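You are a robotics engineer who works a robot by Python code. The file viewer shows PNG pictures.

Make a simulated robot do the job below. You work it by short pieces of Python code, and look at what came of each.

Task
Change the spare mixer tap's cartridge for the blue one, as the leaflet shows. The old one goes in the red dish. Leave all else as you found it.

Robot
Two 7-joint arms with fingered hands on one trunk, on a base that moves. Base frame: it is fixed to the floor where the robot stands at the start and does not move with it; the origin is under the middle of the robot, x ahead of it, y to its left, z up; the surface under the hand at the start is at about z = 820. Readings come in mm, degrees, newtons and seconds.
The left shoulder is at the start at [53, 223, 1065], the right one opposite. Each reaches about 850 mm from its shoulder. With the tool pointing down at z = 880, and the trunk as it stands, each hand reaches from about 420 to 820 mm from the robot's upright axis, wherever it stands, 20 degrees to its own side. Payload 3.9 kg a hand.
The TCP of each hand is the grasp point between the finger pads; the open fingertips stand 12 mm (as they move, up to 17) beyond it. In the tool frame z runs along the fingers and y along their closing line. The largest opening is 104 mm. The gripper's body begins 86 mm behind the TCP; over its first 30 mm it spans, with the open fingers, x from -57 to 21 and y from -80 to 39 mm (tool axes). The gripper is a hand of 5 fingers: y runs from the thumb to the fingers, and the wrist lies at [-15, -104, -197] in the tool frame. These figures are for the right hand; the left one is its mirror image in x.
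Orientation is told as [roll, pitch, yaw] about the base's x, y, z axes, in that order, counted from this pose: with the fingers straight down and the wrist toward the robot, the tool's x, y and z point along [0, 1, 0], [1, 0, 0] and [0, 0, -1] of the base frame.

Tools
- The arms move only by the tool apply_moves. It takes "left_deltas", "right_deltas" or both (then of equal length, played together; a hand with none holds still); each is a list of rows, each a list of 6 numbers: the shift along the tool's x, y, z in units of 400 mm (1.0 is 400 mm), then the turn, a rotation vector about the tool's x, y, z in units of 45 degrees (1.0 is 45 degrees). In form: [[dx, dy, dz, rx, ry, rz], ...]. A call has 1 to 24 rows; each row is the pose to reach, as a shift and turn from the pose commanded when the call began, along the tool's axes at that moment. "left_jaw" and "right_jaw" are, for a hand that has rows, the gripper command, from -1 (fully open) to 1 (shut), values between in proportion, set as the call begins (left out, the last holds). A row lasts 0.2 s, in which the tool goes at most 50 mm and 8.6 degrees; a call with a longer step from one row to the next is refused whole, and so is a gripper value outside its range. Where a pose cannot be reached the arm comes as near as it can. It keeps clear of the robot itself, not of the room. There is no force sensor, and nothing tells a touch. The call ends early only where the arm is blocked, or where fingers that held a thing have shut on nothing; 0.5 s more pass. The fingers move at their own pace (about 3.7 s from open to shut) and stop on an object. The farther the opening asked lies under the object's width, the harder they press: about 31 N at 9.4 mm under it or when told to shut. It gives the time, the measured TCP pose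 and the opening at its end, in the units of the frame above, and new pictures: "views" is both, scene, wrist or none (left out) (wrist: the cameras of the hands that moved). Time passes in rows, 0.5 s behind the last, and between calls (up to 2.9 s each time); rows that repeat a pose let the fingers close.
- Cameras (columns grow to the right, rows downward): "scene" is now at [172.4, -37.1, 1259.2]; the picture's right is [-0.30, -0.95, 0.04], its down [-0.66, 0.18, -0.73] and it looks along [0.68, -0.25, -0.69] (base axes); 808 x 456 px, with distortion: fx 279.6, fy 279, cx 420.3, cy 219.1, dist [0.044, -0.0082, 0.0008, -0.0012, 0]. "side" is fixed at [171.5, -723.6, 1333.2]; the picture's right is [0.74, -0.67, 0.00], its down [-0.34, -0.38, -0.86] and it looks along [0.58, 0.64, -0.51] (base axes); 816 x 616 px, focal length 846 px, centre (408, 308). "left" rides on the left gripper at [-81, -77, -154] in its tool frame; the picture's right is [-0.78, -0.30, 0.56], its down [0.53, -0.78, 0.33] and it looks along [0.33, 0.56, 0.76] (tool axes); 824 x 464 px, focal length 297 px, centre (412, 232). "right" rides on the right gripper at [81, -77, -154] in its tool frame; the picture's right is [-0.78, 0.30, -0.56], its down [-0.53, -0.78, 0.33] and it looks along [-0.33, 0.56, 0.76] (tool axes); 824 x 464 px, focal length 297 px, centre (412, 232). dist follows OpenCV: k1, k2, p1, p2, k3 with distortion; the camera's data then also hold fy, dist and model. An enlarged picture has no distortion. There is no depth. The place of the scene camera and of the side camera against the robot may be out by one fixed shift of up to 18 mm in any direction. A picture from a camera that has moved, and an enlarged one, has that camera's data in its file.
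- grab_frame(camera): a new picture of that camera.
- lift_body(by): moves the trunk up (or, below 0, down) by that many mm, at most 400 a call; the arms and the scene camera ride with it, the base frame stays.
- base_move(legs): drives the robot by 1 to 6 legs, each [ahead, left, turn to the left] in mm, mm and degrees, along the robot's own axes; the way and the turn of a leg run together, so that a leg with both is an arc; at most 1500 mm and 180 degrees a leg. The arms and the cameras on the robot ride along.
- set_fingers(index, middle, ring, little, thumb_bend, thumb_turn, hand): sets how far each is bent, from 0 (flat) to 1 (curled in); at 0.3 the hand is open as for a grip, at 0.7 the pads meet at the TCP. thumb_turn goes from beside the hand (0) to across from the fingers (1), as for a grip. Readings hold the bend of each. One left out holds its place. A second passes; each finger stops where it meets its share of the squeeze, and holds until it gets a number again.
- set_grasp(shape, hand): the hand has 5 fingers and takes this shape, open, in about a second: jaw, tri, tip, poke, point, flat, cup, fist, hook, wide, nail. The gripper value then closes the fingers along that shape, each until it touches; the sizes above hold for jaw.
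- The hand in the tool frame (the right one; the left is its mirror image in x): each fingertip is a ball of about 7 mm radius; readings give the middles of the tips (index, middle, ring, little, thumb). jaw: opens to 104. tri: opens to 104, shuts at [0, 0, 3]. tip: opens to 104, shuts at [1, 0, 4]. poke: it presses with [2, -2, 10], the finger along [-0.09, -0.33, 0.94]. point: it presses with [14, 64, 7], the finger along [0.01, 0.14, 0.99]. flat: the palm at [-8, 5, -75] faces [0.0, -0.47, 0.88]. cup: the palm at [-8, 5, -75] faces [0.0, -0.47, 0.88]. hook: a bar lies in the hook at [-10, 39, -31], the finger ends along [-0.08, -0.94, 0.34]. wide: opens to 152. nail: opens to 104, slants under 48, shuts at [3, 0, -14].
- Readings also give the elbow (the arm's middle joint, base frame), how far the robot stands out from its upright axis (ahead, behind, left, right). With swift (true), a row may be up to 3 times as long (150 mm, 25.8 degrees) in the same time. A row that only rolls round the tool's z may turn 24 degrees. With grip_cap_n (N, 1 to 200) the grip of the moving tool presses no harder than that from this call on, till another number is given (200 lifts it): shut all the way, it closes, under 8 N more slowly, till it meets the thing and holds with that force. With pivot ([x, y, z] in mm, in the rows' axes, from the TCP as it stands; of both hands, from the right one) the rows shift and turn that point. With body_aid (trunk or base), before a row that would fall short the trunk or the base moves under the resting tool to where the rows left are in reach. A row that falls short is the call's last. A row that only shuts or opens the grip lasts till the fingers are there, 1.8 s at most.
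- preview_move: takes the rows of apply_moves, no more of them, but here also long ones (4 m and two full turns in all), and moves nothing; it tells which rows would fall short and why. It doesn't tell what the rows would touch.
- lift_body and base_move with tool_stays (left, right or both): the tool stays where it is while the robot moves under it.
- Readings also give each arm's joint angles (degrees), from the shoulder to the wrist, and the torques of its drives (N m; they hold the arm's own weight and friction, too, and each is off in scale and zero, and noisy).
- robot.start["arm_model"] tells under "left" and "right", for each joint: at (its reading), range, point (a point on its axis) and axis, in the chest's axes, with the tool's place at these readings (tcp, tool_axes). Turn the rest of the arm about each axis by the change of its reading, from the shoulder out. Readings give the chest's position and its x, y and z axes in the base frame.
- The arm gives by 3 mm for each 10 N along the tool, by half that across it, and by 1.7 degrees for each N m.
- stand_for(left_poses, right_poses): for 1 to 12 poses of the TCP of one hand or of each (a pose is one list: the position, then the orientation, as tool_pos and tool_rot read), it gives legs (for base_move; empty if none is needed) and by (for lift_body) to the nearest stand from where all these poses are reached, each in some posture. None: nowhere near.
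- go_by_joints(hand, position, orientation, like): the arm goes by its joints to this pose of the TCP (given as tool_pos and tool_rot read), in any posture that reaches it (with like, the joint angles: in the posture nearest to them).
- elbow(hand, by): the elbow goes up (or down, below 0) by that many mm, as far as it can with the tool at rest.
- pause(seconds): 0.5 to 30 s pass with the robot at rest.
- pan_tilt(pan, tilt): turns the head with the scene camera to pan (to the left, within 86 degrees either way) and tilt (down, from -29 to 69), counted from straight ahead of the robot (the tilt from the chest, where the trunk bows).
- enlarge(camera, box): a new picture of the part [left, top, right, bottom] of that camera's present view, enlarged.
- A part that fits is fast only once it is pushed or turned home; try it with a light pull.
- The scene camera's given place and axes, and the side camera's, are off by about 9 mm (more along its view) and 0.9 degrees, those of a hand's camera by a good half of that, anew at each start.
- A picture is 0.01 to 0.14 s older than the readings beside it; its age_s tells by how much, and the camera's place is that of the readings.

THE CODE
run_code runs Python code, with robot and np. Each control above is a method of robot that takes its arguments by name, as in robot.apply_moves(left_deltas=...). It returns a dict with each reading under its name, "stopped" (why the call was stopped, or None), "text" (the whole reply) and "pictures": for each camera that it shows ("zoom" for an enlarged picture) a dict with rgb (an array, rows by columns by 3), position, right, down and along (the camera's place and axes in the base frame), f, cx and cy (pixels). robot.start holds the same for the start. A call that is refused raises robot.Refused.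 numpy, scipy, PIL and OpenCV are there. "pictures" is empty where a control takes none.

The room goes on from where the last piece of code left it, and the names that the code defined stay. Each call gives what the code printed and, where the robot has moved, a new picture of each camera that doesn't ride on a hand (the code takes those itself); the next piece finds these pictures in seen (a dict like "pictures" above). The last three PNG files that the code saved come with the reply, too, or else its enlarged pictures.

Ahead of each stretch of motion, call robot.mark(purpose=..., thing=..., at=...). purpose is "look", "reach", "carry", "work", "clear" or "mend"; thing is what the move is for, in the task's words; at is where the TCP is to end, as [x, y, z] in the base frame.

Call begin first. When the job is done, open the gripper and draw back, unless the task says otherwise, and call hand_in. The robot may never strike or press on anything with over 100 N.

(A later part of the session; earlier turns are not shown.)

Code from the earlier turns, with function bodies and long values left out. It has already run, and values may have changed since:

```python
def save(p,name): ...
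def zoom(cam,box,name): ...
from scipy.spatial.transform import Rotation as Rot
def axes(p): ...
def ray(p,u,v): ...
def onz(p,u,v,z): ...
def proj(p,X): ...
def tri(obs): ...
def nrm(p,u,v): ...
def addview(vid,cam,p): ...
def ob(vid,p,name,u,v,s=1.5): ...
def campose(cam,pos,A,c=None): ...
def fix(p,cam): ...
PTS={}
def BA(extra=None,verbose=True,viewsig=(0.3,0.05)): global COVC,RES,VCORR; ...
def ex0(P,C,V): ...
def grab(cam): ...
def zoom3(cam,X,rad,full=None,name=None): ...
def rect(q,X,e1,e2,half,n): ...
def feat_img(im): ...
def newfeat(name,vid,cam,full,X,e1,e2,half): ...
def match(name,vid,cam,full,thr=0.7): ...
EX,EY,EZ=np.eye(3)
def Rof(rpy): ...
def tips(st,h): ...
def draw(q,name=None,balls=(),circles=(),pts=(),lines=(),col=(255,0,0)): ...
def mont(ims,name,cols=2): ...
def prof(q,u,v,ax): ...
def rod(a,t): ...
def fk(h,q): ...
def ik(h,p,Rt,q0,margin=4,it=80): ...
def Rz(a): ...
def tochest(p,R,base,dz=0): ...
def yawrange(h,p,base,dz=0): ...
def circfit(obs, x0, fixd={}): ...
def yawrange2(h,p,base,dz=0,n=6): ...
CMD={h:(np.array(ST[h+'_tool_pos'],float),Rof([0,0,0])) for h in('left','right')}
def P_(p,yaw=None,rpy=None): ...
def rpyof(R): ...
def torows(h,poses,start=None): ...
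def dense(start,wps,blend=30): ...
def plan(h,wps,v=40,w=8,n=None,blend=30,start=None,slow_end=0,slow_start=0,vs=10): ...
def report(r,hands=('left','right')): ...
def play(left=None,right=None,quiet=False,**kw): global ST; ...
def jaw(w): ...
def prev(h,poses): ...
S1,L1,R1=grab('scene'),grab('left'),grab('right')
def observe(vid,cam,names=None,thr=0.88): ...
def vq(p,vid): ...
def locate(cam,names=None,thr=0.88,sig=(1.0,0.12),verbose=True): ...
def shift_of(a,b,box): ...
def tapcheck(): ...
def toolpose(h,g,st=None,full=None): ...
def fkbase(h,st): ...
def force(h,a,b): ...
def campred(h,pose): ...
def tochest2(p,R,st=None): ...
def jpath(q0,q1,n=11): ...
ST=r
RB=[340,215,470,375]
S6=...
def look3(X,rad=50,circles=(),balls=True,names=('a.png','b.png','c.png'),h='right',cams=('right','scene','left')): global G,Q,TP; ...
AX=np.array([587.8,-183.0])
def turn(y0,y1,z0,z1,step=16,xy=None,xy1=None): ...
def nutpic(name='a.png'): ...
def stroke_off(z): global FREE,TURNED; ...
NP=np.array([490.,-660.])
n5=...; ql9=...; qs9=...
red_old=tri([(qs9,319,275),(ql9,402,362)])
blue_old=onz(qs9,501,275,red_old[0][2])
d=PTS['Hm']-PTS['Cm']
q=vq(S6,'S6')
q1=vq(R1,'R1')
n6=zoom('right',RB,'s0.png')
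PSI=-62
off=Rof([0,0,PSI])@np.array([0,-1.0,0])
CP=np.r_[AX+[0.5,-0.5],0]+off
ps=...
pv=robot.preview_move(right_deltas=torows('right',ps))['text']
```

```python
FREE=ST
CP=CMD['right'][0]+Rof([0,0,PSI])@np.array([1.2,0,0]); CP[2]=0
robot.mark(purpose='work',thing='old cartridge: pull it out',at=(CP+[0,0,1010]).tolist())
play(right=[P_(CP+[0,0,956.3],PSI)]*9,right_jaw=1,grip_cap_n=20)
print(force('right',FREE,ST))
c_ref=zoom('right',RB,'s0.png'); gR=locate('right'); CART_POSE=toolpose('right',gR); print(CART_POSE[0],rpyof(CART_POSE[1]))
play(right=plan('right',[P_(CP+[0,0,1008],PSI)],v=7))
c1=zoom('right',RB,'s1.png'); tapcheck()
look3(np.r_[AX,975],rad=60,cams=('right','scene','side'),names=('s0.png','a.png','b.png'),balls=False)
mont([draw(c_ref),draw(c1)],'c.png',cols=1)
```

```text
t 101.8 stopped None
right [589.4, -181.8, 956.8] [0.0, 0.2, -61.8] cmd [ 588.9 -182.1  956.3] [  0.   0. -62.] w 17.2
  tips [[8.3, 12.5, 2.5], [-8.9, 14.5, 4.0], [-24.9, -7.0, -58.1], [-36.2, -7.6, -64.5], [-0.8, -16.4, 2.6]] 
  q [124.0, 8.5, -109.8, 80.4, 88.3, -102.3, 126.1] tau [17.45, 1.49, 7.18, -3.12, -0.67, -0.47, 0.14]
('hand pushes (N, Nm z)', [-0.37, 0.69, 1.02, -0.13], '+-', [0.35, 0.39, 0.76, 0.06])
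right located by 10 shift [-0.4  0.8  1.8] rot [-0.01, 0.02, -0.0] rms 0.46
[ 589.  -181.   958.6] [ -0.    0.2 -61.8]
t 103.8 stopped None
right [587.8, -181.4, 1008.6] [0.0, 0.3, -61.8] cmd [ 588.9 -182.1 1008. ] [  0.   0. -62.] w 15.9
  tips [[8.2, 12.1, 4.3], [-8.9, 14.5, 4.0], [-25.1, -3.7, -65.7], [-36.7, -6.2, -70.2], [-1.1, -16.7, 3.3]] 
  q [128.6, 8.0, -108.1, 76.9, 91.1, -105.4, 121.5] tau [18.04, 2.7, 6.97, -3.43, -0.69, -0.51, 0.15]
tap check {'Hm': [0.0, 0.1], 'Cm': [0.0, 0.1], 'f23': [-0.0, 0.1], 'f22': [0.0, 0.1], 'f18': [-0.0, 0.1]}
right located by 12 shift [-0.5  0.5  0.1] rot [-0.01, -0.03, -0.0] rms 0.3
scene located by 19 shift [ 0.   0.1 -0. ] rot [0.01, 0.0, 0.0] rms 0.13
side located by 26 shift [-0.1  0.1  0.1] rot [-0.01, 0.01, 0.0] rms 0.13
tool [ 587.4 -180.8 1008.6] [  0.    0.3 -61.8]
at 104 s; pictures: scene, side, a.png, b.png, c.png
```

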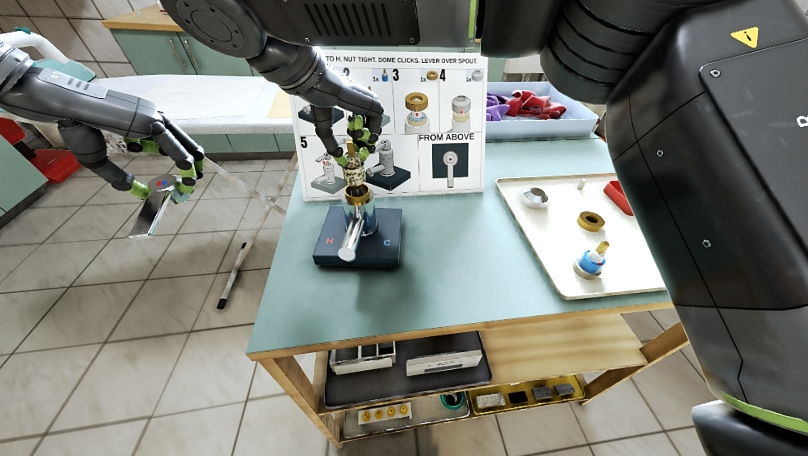

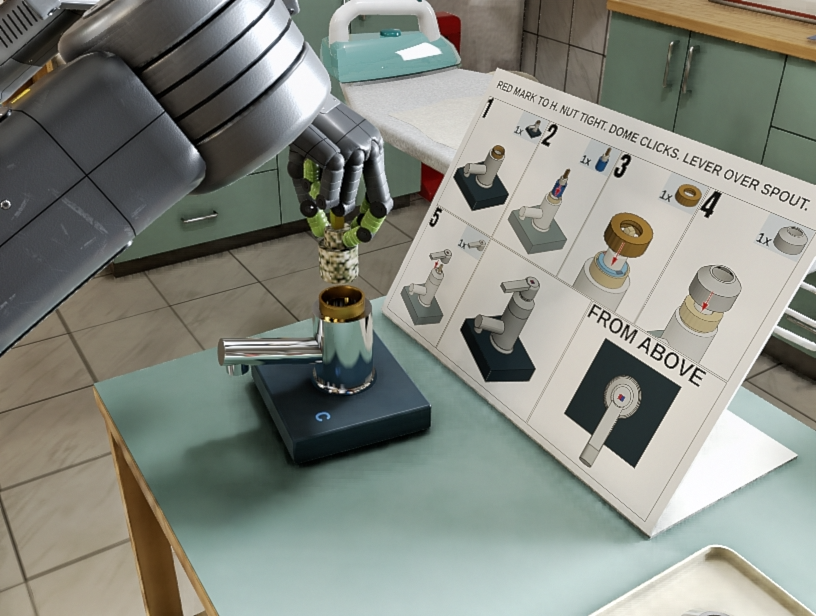

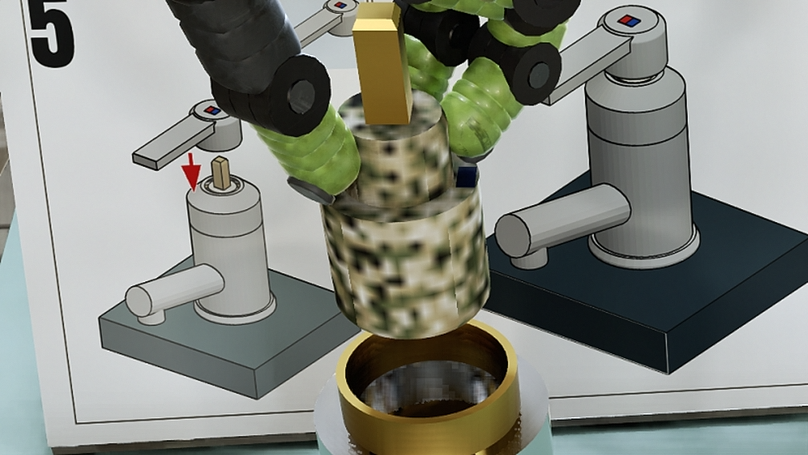

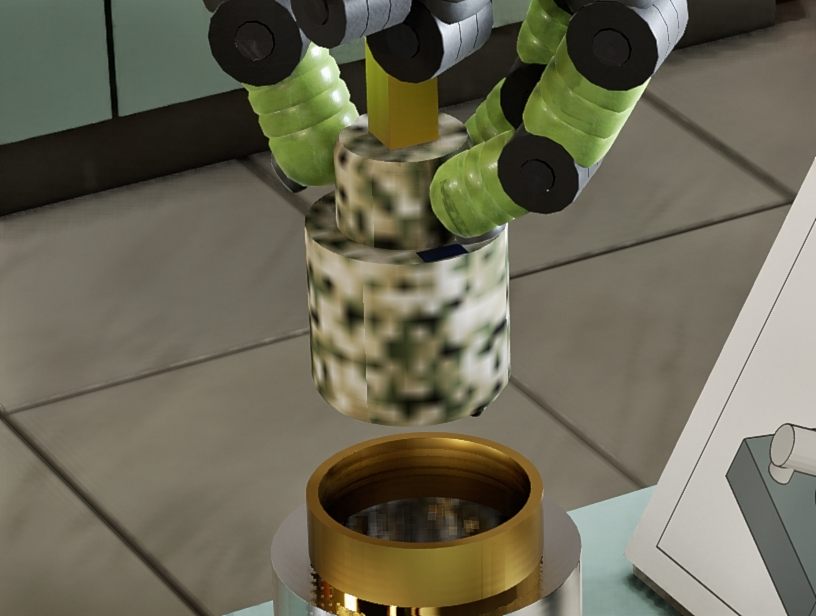

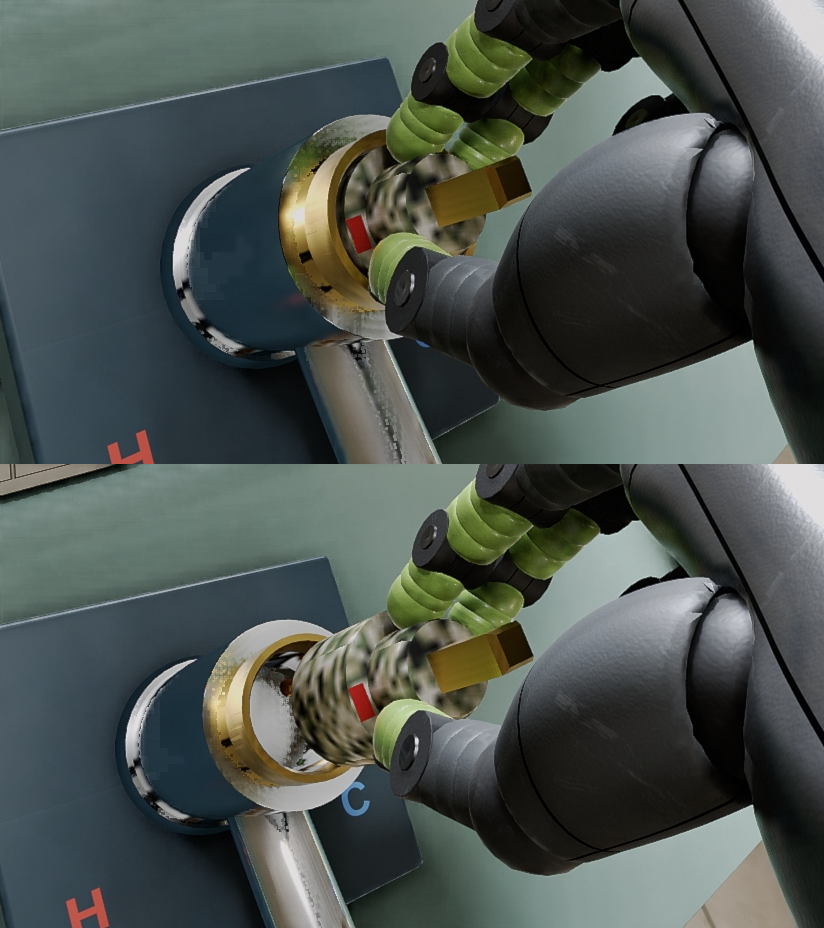

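```python
qb_=G['right'](zoom3('right',np.r_[AX,925],24)); draw(qb_,'a.png')
qd_=G['side'](zoom3('side',np.r_[AX,962],24)); draw(qd_,'b.png')
print('bottom',circfit([(Q['side'],[(311,380),(330,406),(370,421),(410,425),(450,421),(495,401),(511,372)]),(Q['scene'],[(335,298),(355,325),(410,339),(460,327),(490,290)])],[588,-182,963,17.5],{3:17.5}))
print('pin',prof(Q['side'],478,414,AX))
print('bore',circfit([(Q['side'],[(319,490),(345,523),(425,543),(505,521),(531,487),(500,455),(425,441),(350,457)])],[588,-183,941.2,19],{2:941.2}))
```

```text
bottom (array([ 586.3, -182. ,  964.1,   17.5]), 0.38)
pin (-9.7, 956.3)
bore (array([ 587.5, -183.3,  941.2,   18.5]), 0.55)
at 104 s; pictures: a.png, b.png
```

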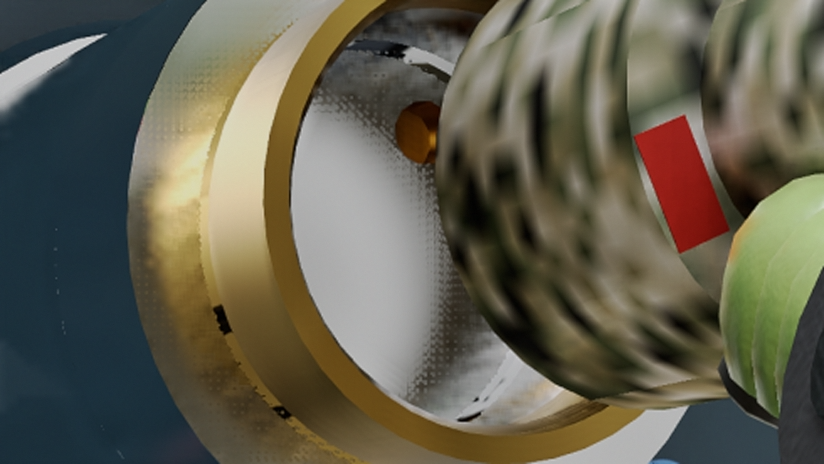

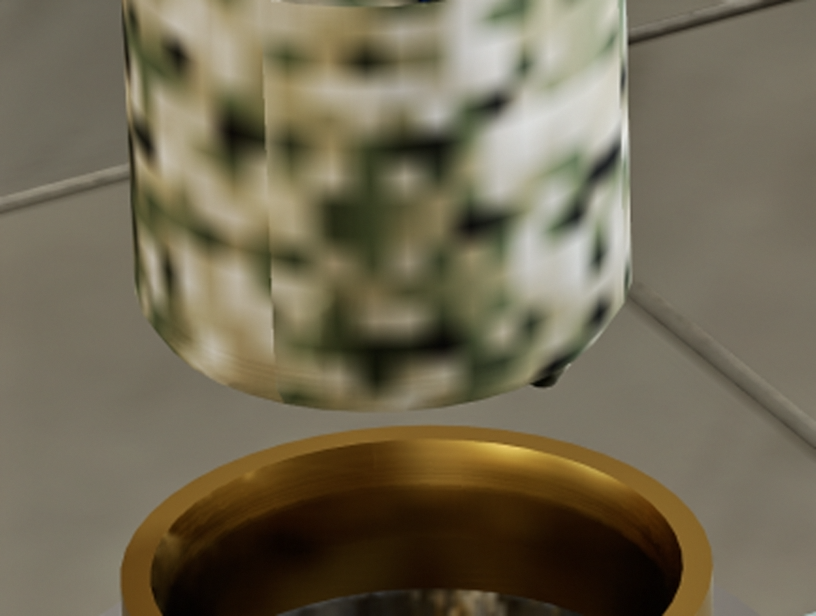

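```python
hole=onz(qb_,421,132,912.3); print('hole',hole-np.r_[AX,0])
DS=np.array([521.,-826.])
robot.mark(purpose='carry',thing='old cartridge: into the red dish',at=[521,-826,878])
ps=plan('right',[P_([580,-260,1020],-58),P_([540,-700,1005],-35),P_(np.r_[DS,975],-30),P_(np.r_[DS,879],-30)],v=45,blend=35,slow_end=10,vs=9); print(len(ps))
pv=robot.preview_move(right_deltas=torows('right',ps+[P_(np.r_[DS,874],-30)]))['text']; print(pv)
if 'every row' in pv:
    play(right=ps)
    save(grab('right'),'a.png')
    qr_=zoom3('right',np.r_[DS,850],60); draw(qr_,'b.png')
    gS=locate('scene'); qs_=gS(zoom3('scene',np.r_[DS,850],70)); draw(qs_,'c.png')
```

```text
hole [  5.  -10.3 912.3]
20
every row is in reach
right fingertips at the last pose, as now bent (base frame): [[535.0, -825.0, 870.0], [529.0, -841.0, 870.0], [505.0, -846.0, 940.0], [497.0, -855.0, 945.0], [506.0, -818.0, 871.0]]
t 109.0 stopped None
right [521.5, -825.2, 880.0] [0.0, 0.1, -30.1] cmd [ 521. -826.  879.] [  0.   0. -30.] w 15.0
  tips [[8.2, 12.1, 4.3], [-8.9, 14.5, 4.0], [-25.1, -3.7, -65.7], [-36.7, -6.2, -70.2], [-1.1, -16.7, 3.3]] 
  q [125.8, 80.9, -121.4, 60.3, 89.5, -51.7, 10.5] tau [8.75, -6.62, 8.46, -1.16, -0.01, 0.75, 0.15]
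scene located by 26 shift [-0.   0.   0.1] rot [0.0, 0.0, -0.0] rms 0.15
at 109 s; pictures: scene, side, a.png, b.png, c.png
```

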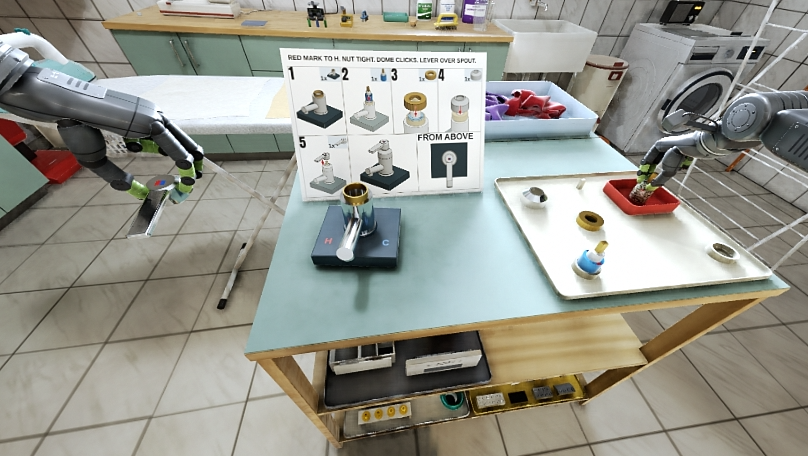

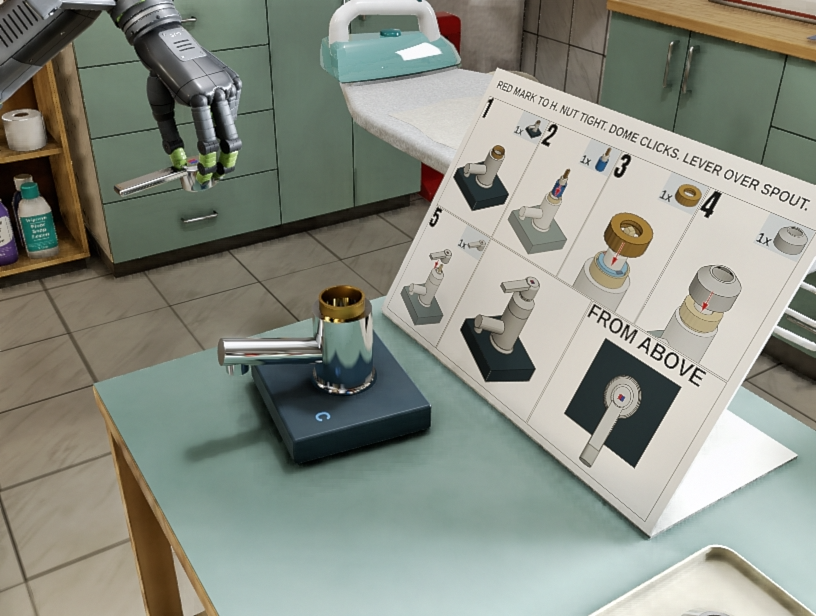

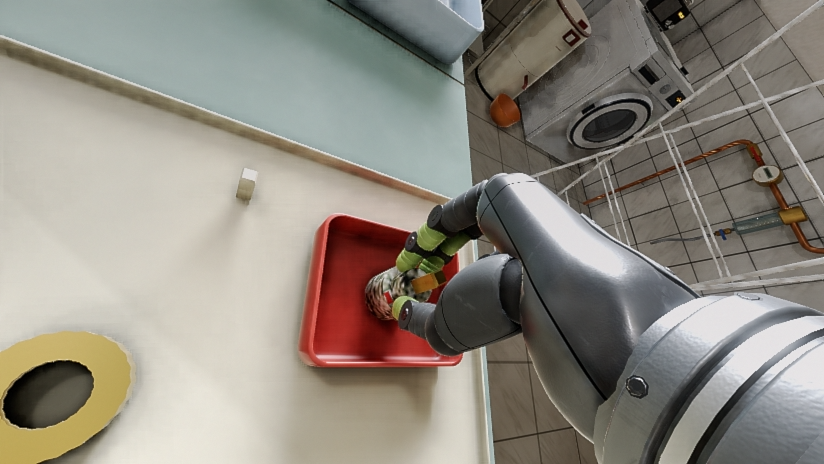

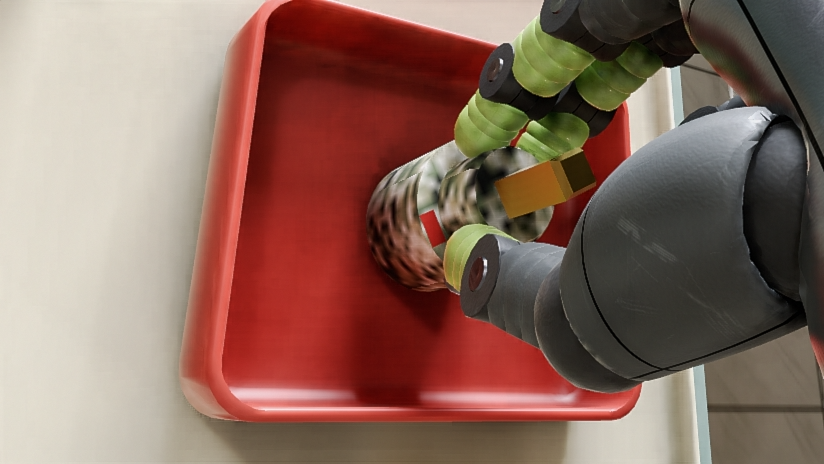

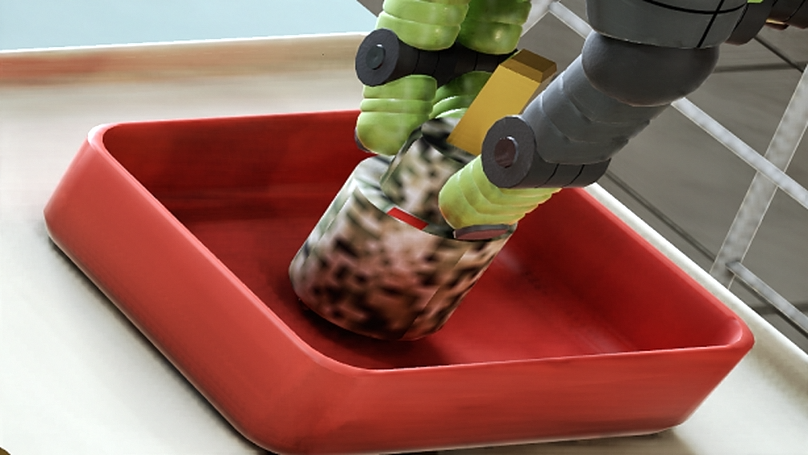

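```python
FREE=ST
u=np.array([np.cos(np.radians(194)),np.sin(np.radians(194)),0]); p0,R0_=CMD['right']; piv=p0-8*u-[0,0,49.2]
ps=[]
for s in (.3,.6,.85,1):
    Rt=Rot.from_rotvec(np.cross(EZ,u)*np.radians(8*s)).as_matrix(); ps.append((piv+Rt@(p0-piv)-[0,0,2.5*s],Rt@R0_))
robot.mark(purpose='carry',thing='old cartridge: into the red dish',at=ps[-1][0].tolist())
play(right=ps); print(force('right',FREE,ST))
robot.mark(purpose='clear',thing='old cartridge',at=(ps[-1][0]+[0,0,70]).tolist())
play(right=[CMD['right']],right_jaw=jaw(42))
draw(zoom3('right',np.r_[DS,850],60),'a.png')
gS=locate('scene'); draw(gS(zoom3('scene',np.r_[DS,850],70)),'b.png')
qc9=gS(zoom3('scene',[390,-562,870],42)); draw(qc9,'c.png')
```

```text
t 110.2 stopped None
right [514.7, -827.7, 876.4] [5.6, -5.6, -30.5] cmd [ 514.4 -827.6  874.9] [  5.6  -5.7 -30.3] w 15.1
  tips [[8.2, 12.1, 4.3], [-9.8, 15.4, 4.0], [-25.1, -3.7, -65.7], [-36.7, -6.2, -70.2], [-1.2, -15.5, 3.3]] 
  q [125.5, 86.8, -119.7, 64.7, 91.1, -45.1, 10.0] tau [5.85, -6.4, 7.63, -0.3, 0.2, 0.45, -0.01]
('hand pushes (N, Nm z)', [2.06, 0.7, -4.93, 0.21], '+-', [0.81, 0.37, 1.06, 0.06])
t 111.9 stopped None
right [515.2, -827.3, 875.6] [5.4, -5.6, -30.4] cmd [ 514.4 -827.6  874.9] [  5.6  -5.7 -30.3] w 41.9
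  tips [[9.1, 27.8, 4.1], [-8.6, 28.4, 4.5], [-25.3, -7.4, -55.7], [-36.9, -7.2, -63.0], [-0.2, -28.9, 3.5]] 
  q [125.4, 86.8, -119.8, 64.8, 91.1, -45.0, 10.1] tau [7.93, -6.23, 9.03, -0.32, 0.04, 0.73, 0.08]
scene located by 26 shift [-0.  0.  0.] rot [-0.0, 0.01, -0.0] rms 0.16
at 112 s; pictures: scene, side, a.png, b.png, c.png
```

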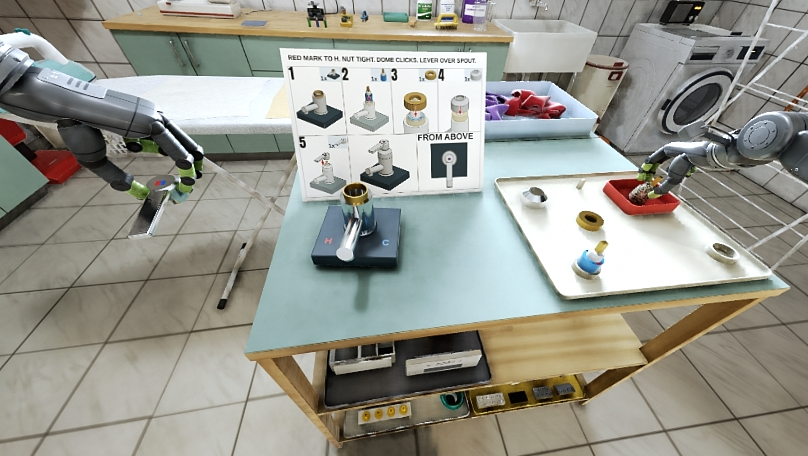

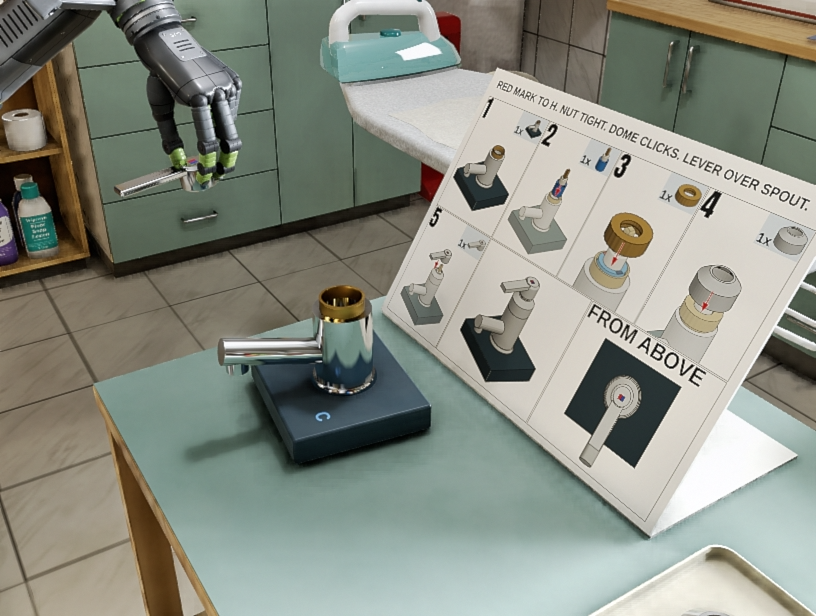

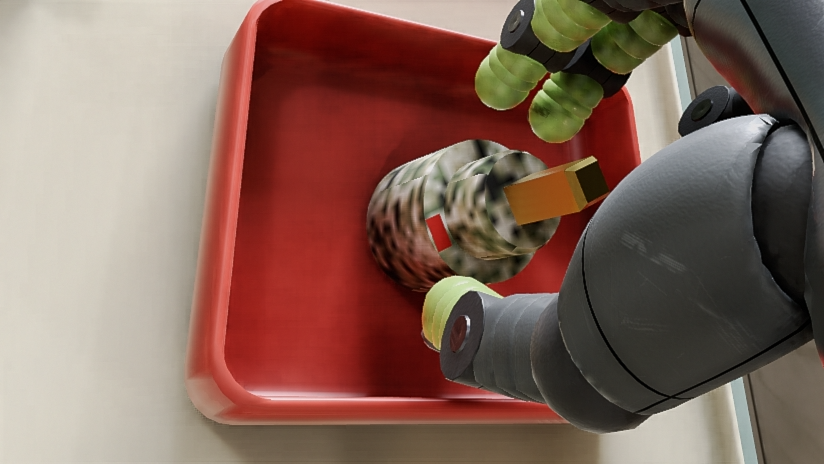

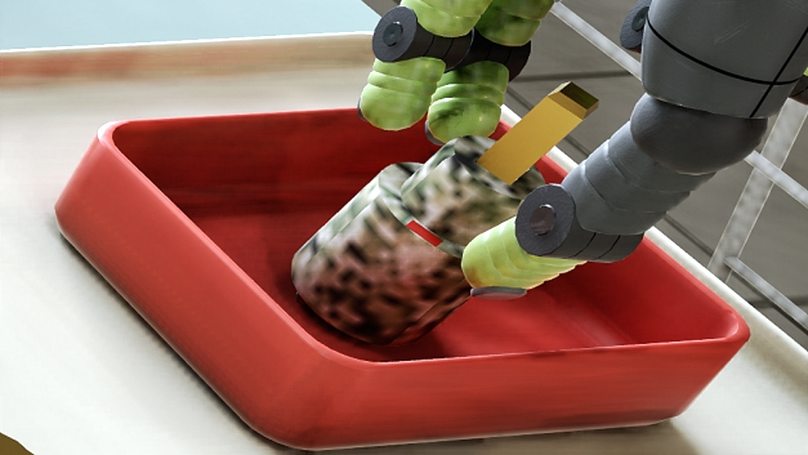

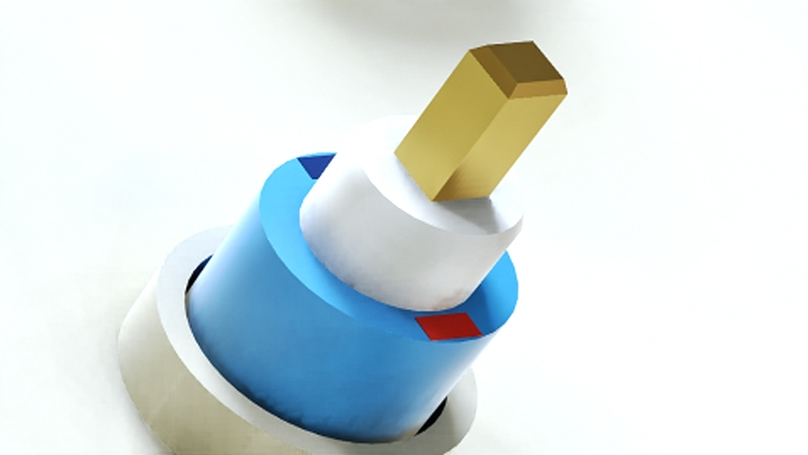

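```python
print(onz(qc9,449,327,862.3),onz(qc9,527,62,902))
CN=np.array([390.1,-562.1,0]); YP=36.3
CG=CN+Rof([0,0,YP])@np.array([0,-1.0,0])
p0,R0_=CMD['right']
robot.mark(purpose='reach',thing='blue cartridge',at=(CG+[0,0,875.3]).tolist())
ps=plan('right',[(p0-R0_[:,2]*85,R0_),P_(CG+[0,0,960],30),P_(CG+[0,0,875.3],YP)],v=42,blend=28,slow_end=10,slow_start=5); print(len(ps))
pv=robot.preview_move(right_deltas=torows('right',ps+[P_(CG+[0,0,940],YP),P_([500,-350,1015],-10),P_(CP+[0,0,1015],PSI),P_(CP+[0,0,953],PSI)]))['text']; print(pv)
def intool(h,p,st=None):
    st=st or ST; q=fix(p,h); R=Rof(st[h+'_tool_rot']); t=np.array(st[h+'_tool_pos']); o=dict(q)
    o['position']=R.T@(q['position']-t); o['right'],o['down'],o['along']=axes(q)@R; return o
if 'every row' in pv:
    play(right=ps)
    c2=zoom('right',RB,'a.png'); TQ=intool('right',c2); print(TQ['position'])
    CB=[385,235,450,315]; c2z=zoom('right',CB,'b.png'); TC=intool('right',c2z)
    gS=locate('scene'); draw(gS(zoom3('scene',[390,-562,875],50)),'c.png',balls=tips(ST,'right')[[0,1,4]])
```

```text
[ 375.4 -560.1  862.3] [ 390.  -563.1  902. ]
14
every row is in reach
right fingertips at the last pose, as now bent (base frame): [[610.0, -202.0, 949.0], [594.0, -211.0, 949.0], [564.0, -188.0, 1009.0], [553.0, -193.0, 1016.0], [575.0, -156.0, 950.0]]
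t 115.2 stopped None
right [389.2, -561.7, 876.8] [0.4, -0.2, 36.5] cmd [ 389.3 -562.7  875.3] [ 0.   0.  36.3] w 41.9
  tips [[9.1, 27.8, 4.1], [-8.6, 28.4, 4.5], [-25.9, -6.8, -54.9], [-35.9, -6.9, -62.0], [-0.2, -28.9, 3.5]] 
  q [137.5, 108.8, -116.7, 113.2, 101.9, -72.1, -30.5] tau [2.59, -6.37, 9.12, 1.18, 0.41, 0.57, 0.11]
[  84.3  -77.8 -159.6]
scene located by 26 shift [ 0.1  0.  -0.1] rot [0.0, 0.0, -0.0] rms 0.18
at 115 s; pictures: scene, side, a.png, b.png, c.png
```

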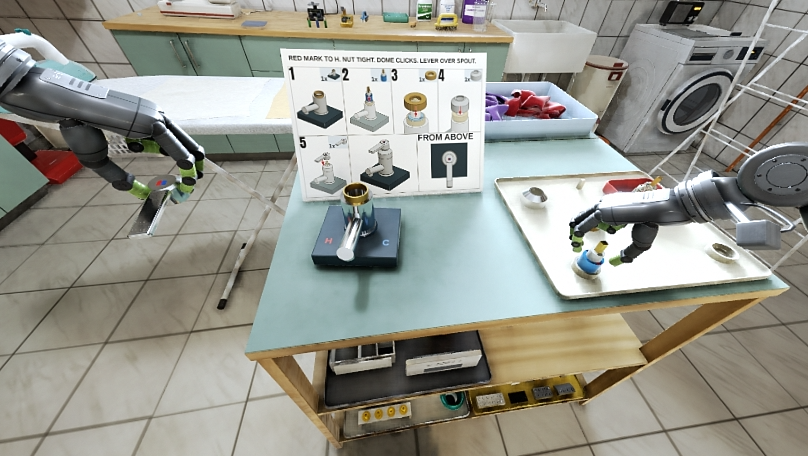

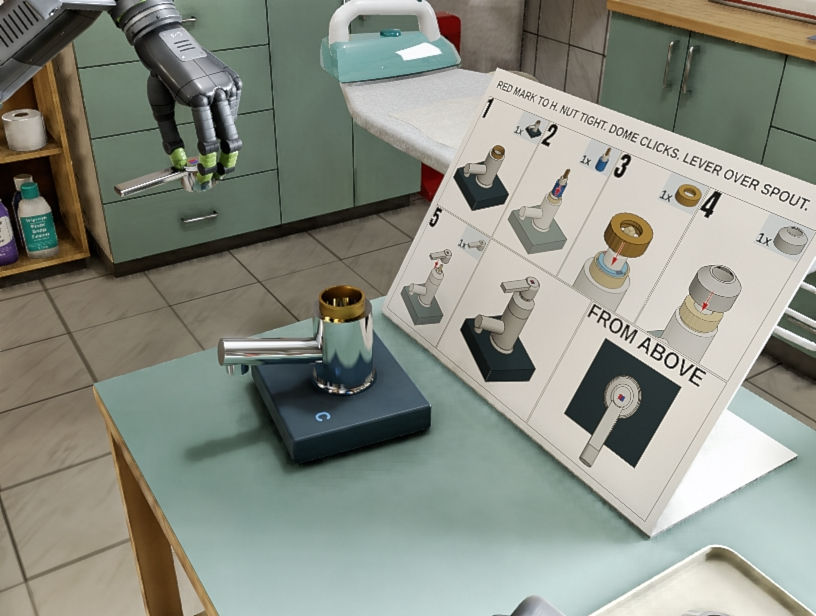

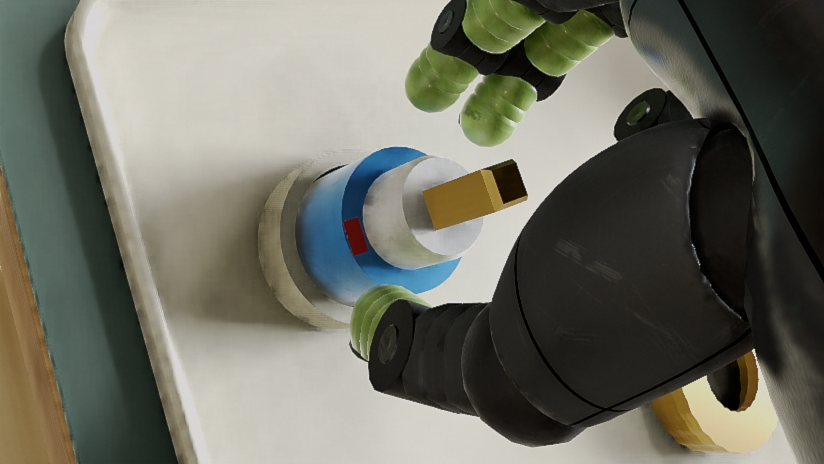

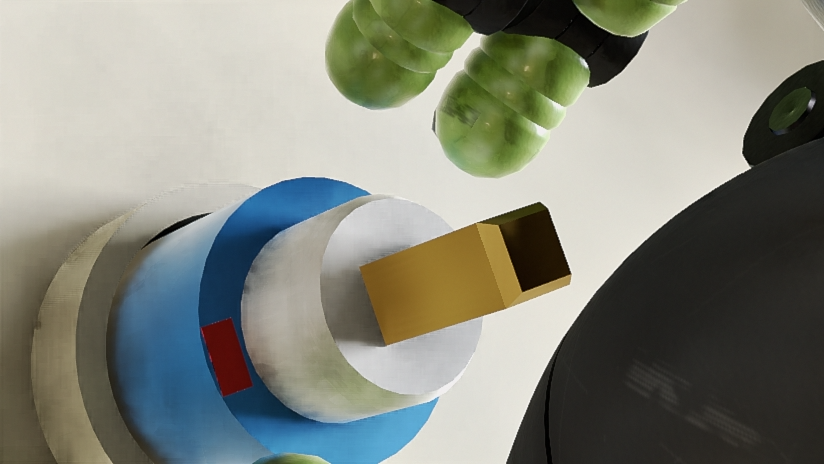

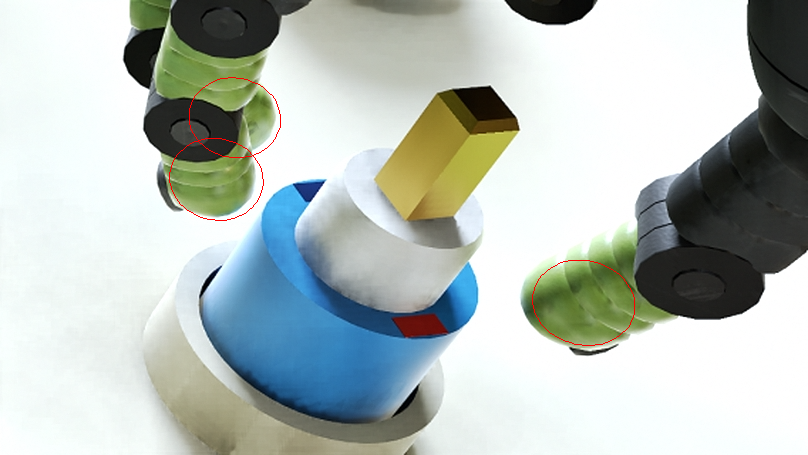

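```python
robot.mark(purpose='reach',thing='blue cartridge',at=(CG+[0,0,875.3]).tolist())
play(right=[CMD['right']],right_jaw=1,grip_cap_n=20)
c3=zoom('right',RB,'s0.png')
robot.mark(purpose='carry',thing='blue cartridge: into the tap, red mark to H',at=(CP+[0,0,956]).tolist())
ps=plan('right',[P_(CG+[0,0,945],YP),P_([500,-350,1022],-15),P_(CP+[0,0,1025],PSI),P_(CP+[0,0,1000],PSI)],v=42,blend=25,slow_start=16,slow_end=5,vs=8); print(len(ps))
if ST['right_gripper_width']>10:
    play(right=ps)
    c4=zoom('right',RB,'s1.png')
    look3(np.r_[AX,968],rad=52,cams=('right','scene','side','left'),names=('s0.png','a.png','b.png','s2.png'),balls=False)
    draw(Q['scene'],'a.png');draw(Q['side'],'b.png')
    mont([draw(c4),draw(Q['left'])],'c.png',cols=1)
```

```text
t 117.2 stopped None
right [389.9, -562.7, 875.4] [0.3, -0.1, 36.3] cmd [ 389.3 -562.7  875.3] [ 0.   0.  36.3] w 15.0
  tips [[8.7, 11.7, 3.8], [-9.0, 15.8, 4.5], [-24.9, -6.7, -59.6], [-36.3, -7.9, -66.2], [0.5, -16.6, 2.7]] 
  q [137.4, 108.8, -116.6, 113.1, 101.9, -72.1, -30.6] tau [2.75, -6.25, 8.53, 0.76, 0.44, 0.55, 0.08]
19
t 122.2 stopped None
right [588.8, -181.7, 1000.0] [0.1, -0.1, -61.9] cmd [ 588.9 -182.1 1000. ] [  0.   0. -62.] w 13.3
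  tips [[8.7, 11.7, 3.8], [-7.8, 14.0, 4.4], [-25.0, -3.5, -65.8], [-37.2, -5.8, -70.9], [0.5, -16.6, 2.7]] 
  q [129.3, 7.6, -110.3, 77.8, 92.2, -103.6, 122.6] tau [18.05, 2.7, 6.72, -3.58, -0.73, -0.48, 0.11]
right located by 10 shift [-0.5 -0.2 -1.2] rot [0.07, 0.03, -0.06] rms 0.48
scene located by 17 shift [0.1 0.1 0. ] rot [0.0, 0.01, -0.0] rms 0.13
side located by 26 shift [-0.1  0.1  0.1] rot [-0.01, 0.01, 0.0] rms 0.13
left located by 15 shift [-1.4  0.1 -0.9] rot [-0.04, 0.0, 0.08] rms 0.36
tool [ 588.5 -182.1  998.9] [  0.1  -0.2 -61.8]
at 122 s; pictures: scene, side, a.png, b.png, c.png
```

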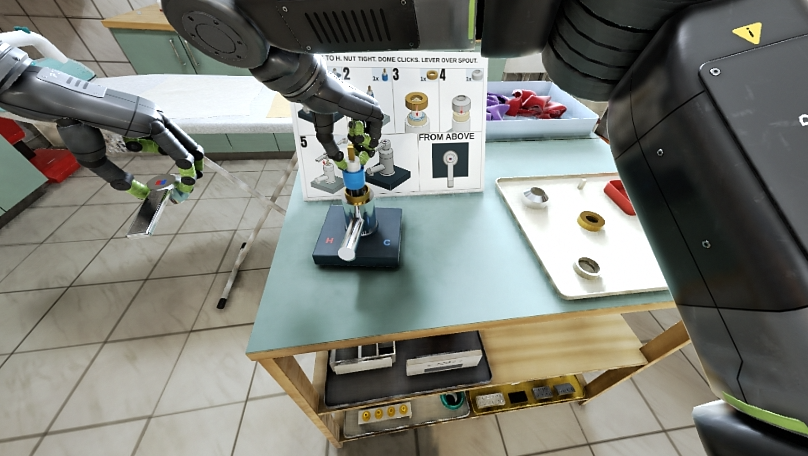

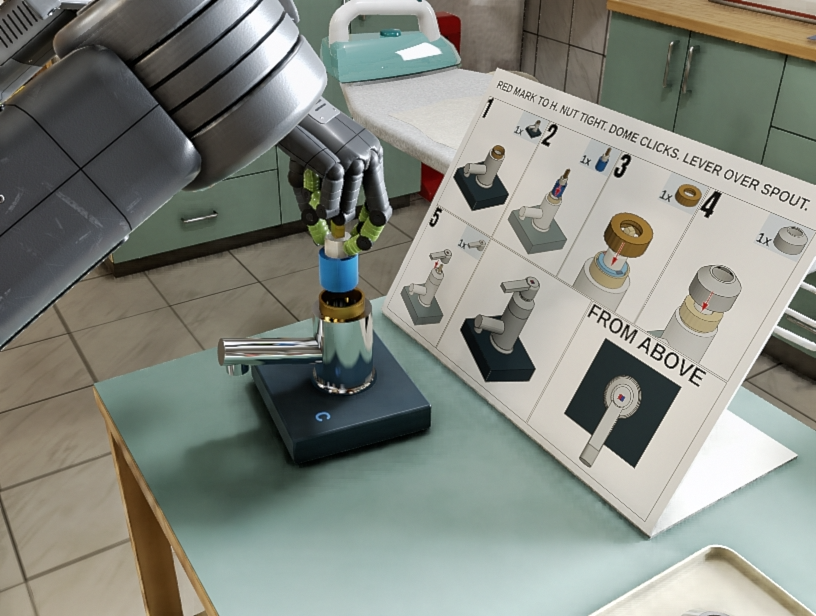

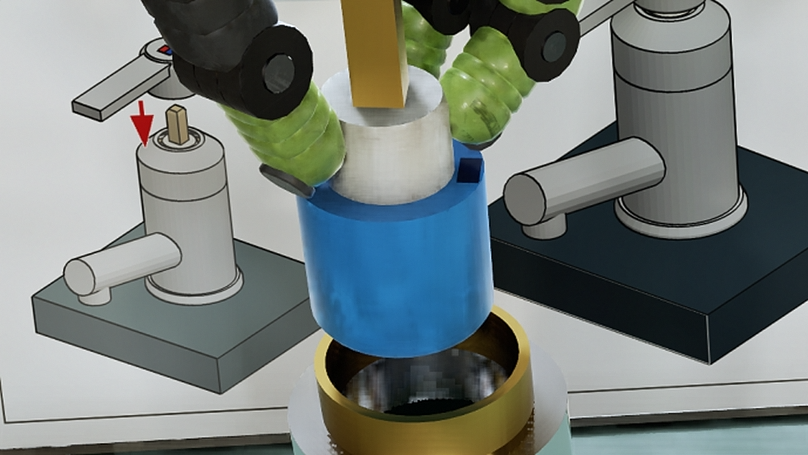

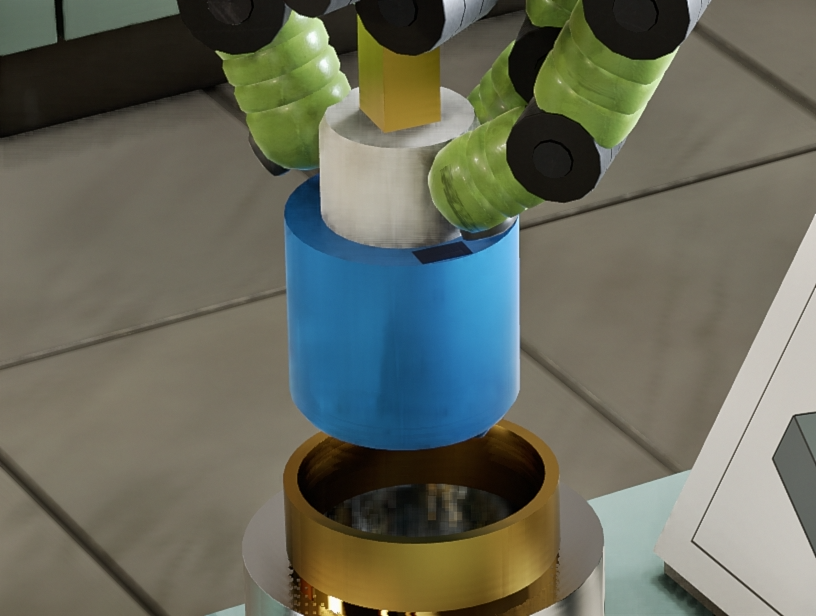

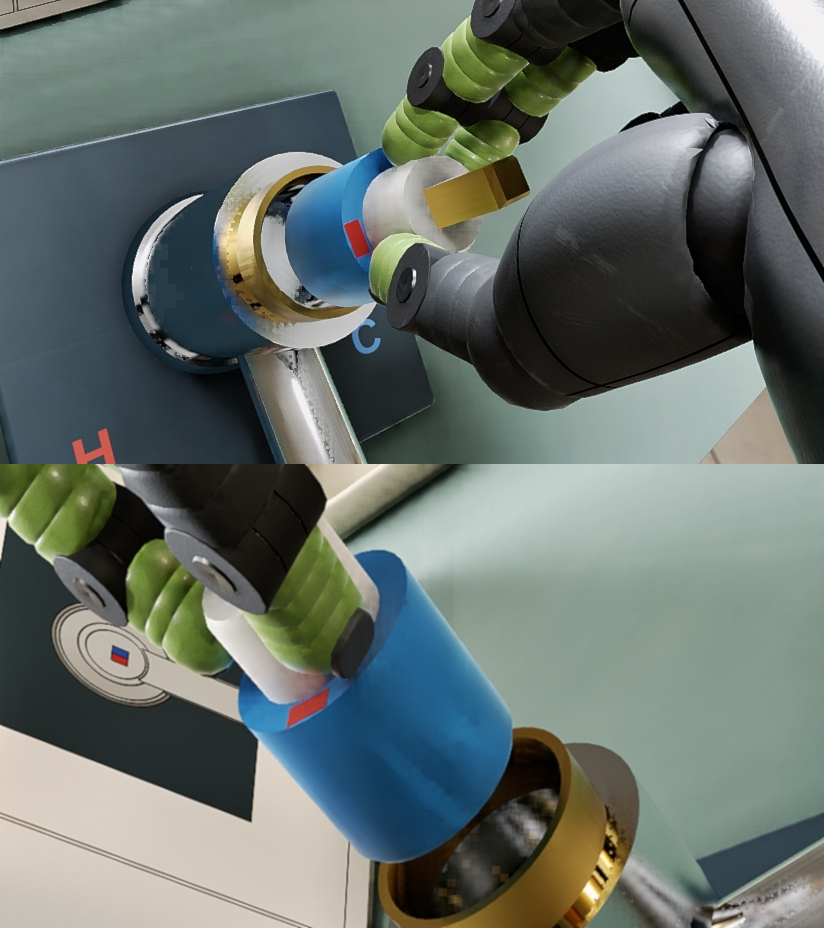

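```python
Lp=lambda L:[(u,v-464) for u,v in L]
bot=circfit([(Q['side'],[(290,390),(305,423),(350,443),(410,450),(465,440),(505,416),(520,380)]),(Q['scene'],[(311,305),(330,338),(370,354),(405,358),(450,348),(485,320),(494,290)]),(Q['left'],Lp([(512,735),(497,783),(460,828),(420,855),(385,862)]))],[588,-182,955,17.5]); print('bottom',bot)
top=circfit([(Q['side'],[(284,212),(300,241),(345,260),(400,266),(480,251),(512,230)]),(Q['scene'],[(310,203),(345,217),(390,222),(440,212),(475,192),(486,168)]),(Q['left'],Lp([(385,550),(406,575),(395,625),(365,670),(275,731),(245,727),(238,705)]))],[588,-182,986,17.5]); print('top',top)
col=circfit([(Q['side'],[(283,480),(310,520),(360,538),(425,543),(490,532),(540,507),(559,472),(535,435)]),(Q['scene'],[(314,362),(335,402),(380,421),(425,423),(480,411),(520,380),(531,350),(515,317)]),(Q['left'],Lp([(378,890),(385,915),(575,785),(565,750),(535,727),(550,852),(500,905)]))],[588,-182,941,21.2]); print('collar',col)
red=tri([(Q['left'],308,708-464),(G['right'](c4),357,239)]); blue=tri([(Q['scene'],470,170),(Q['side'],442,253)]); d=red[0]-blue[0]
print(red,blue,np.degrees(np.arctan2(d[1],d[0])))
TQ=intool('right',c4)
def stemyaw(TQ,a,b,z):
    A=onz(TQ,*a,z);B=onz(TQ,*b,z); d=B-A; return A,B,np.degrees(np.arctan2(d[1],d[0]))
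c4z=zoom('right',CB,'a.png')
```

```text
bottom (array([ 586.8, -181. ,  955.2,   17.4]), 0.86)
top (array([ 587. , -181.7,  986.2,   17.5]), 0.49)
collar (array([ 587.9, -182.5,  941. ,   21.4]), 0.96)
(array([ 590.7, -166.8,  986.7]), [0.0, 0.0]) (array([ 583. , -195.6,  985.9]), [0.1, 0.1]) 74.85721631471684
at 122 s; pictures: a.png
```

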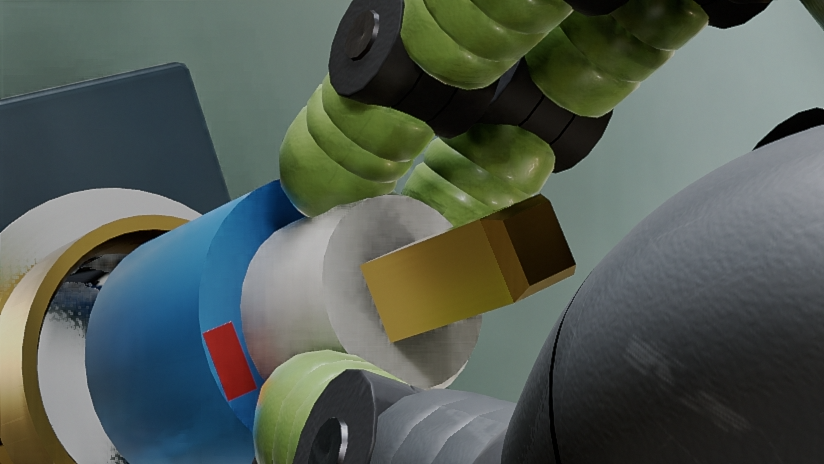

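```python
def corrected(h,pivot,shift,rotvec_deg):
    p,R=CMD[h]; Rt=Rot.from_rotvec(np.radians(rotvec_deg)).as_matrix(); pivot=np.array(pivot,float)
    return pivot+Rt@(p-pivot)+shift,Rt@R
FREE=ST
p1,R1_=corrected('right',[586.8,-181,955.2],[1.1,-1.7,0],[-1.2,-0.3,-2.7])
robot.mark(purpose='carry',thing='blue cartridge: into the tap, red mark to H',at=(p1-[0,0,43]).tolist())
ps=[(p1-[0,0,dz],R1_) for dz in (3,7,11,15,19,24,29,33,36,38.5,40.5,42,43.2)]
play(right=ps); print(force('right',FREE,ST))
c5=zoom('right',RB,'s1.png')
look3(np.r_[AX,950],rad=45,cams=('right','scene','side'),names=('c.png','a.png','b.png'),balls=False,circles=[(np.r_[AX,943.3],17.5)])
```

```text
t 125.0 stopped None
right [590.1, -182.4, 957.2] [-0.4, -1.3, -64.6] cmd [ 589.7 -182.9  956.8] [ -0.3  -1.2 -64.7] w 13.5
  tips [[8.7, 11.7, 3.8], [-6.6, 13.8, 4.1], [-25.0, -3.5, -65.8], [-37.2, -5.8, -70.9], [1.6, -17.9, 3.2]] 
  q [125.1, 6.6, -112.1, 78.5, 90.2, -103.0, 127.7] tau [17.83, 1.9, 6.75, -3.36, -0.8, -0.41, 0.18]
('hand pushes (N, Nm z)', [0.33, 0.4, -0.06, -0.04], '+-', [0.35, 0.42, 0.75, 0.06])
right located by 10 shift [-1.   0.5  0.1] rot [0.05, -0.04, -0.0] rms 0.39
scene located by 10 shift [ 0.1  0.1 -0. ] rot [0.0, 0.01, 0.0] rms 0.11
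side located by 26 shift [-0.1  0.1  0.1] rot [-0.01, 0.01, 0.0] rms 0.13
tool [ 589.4 -181.9  957.2] [ -0.4  -1.3 -64.6]
at 125 s; pictures: scene, side, c.png, a.png, b.png
```

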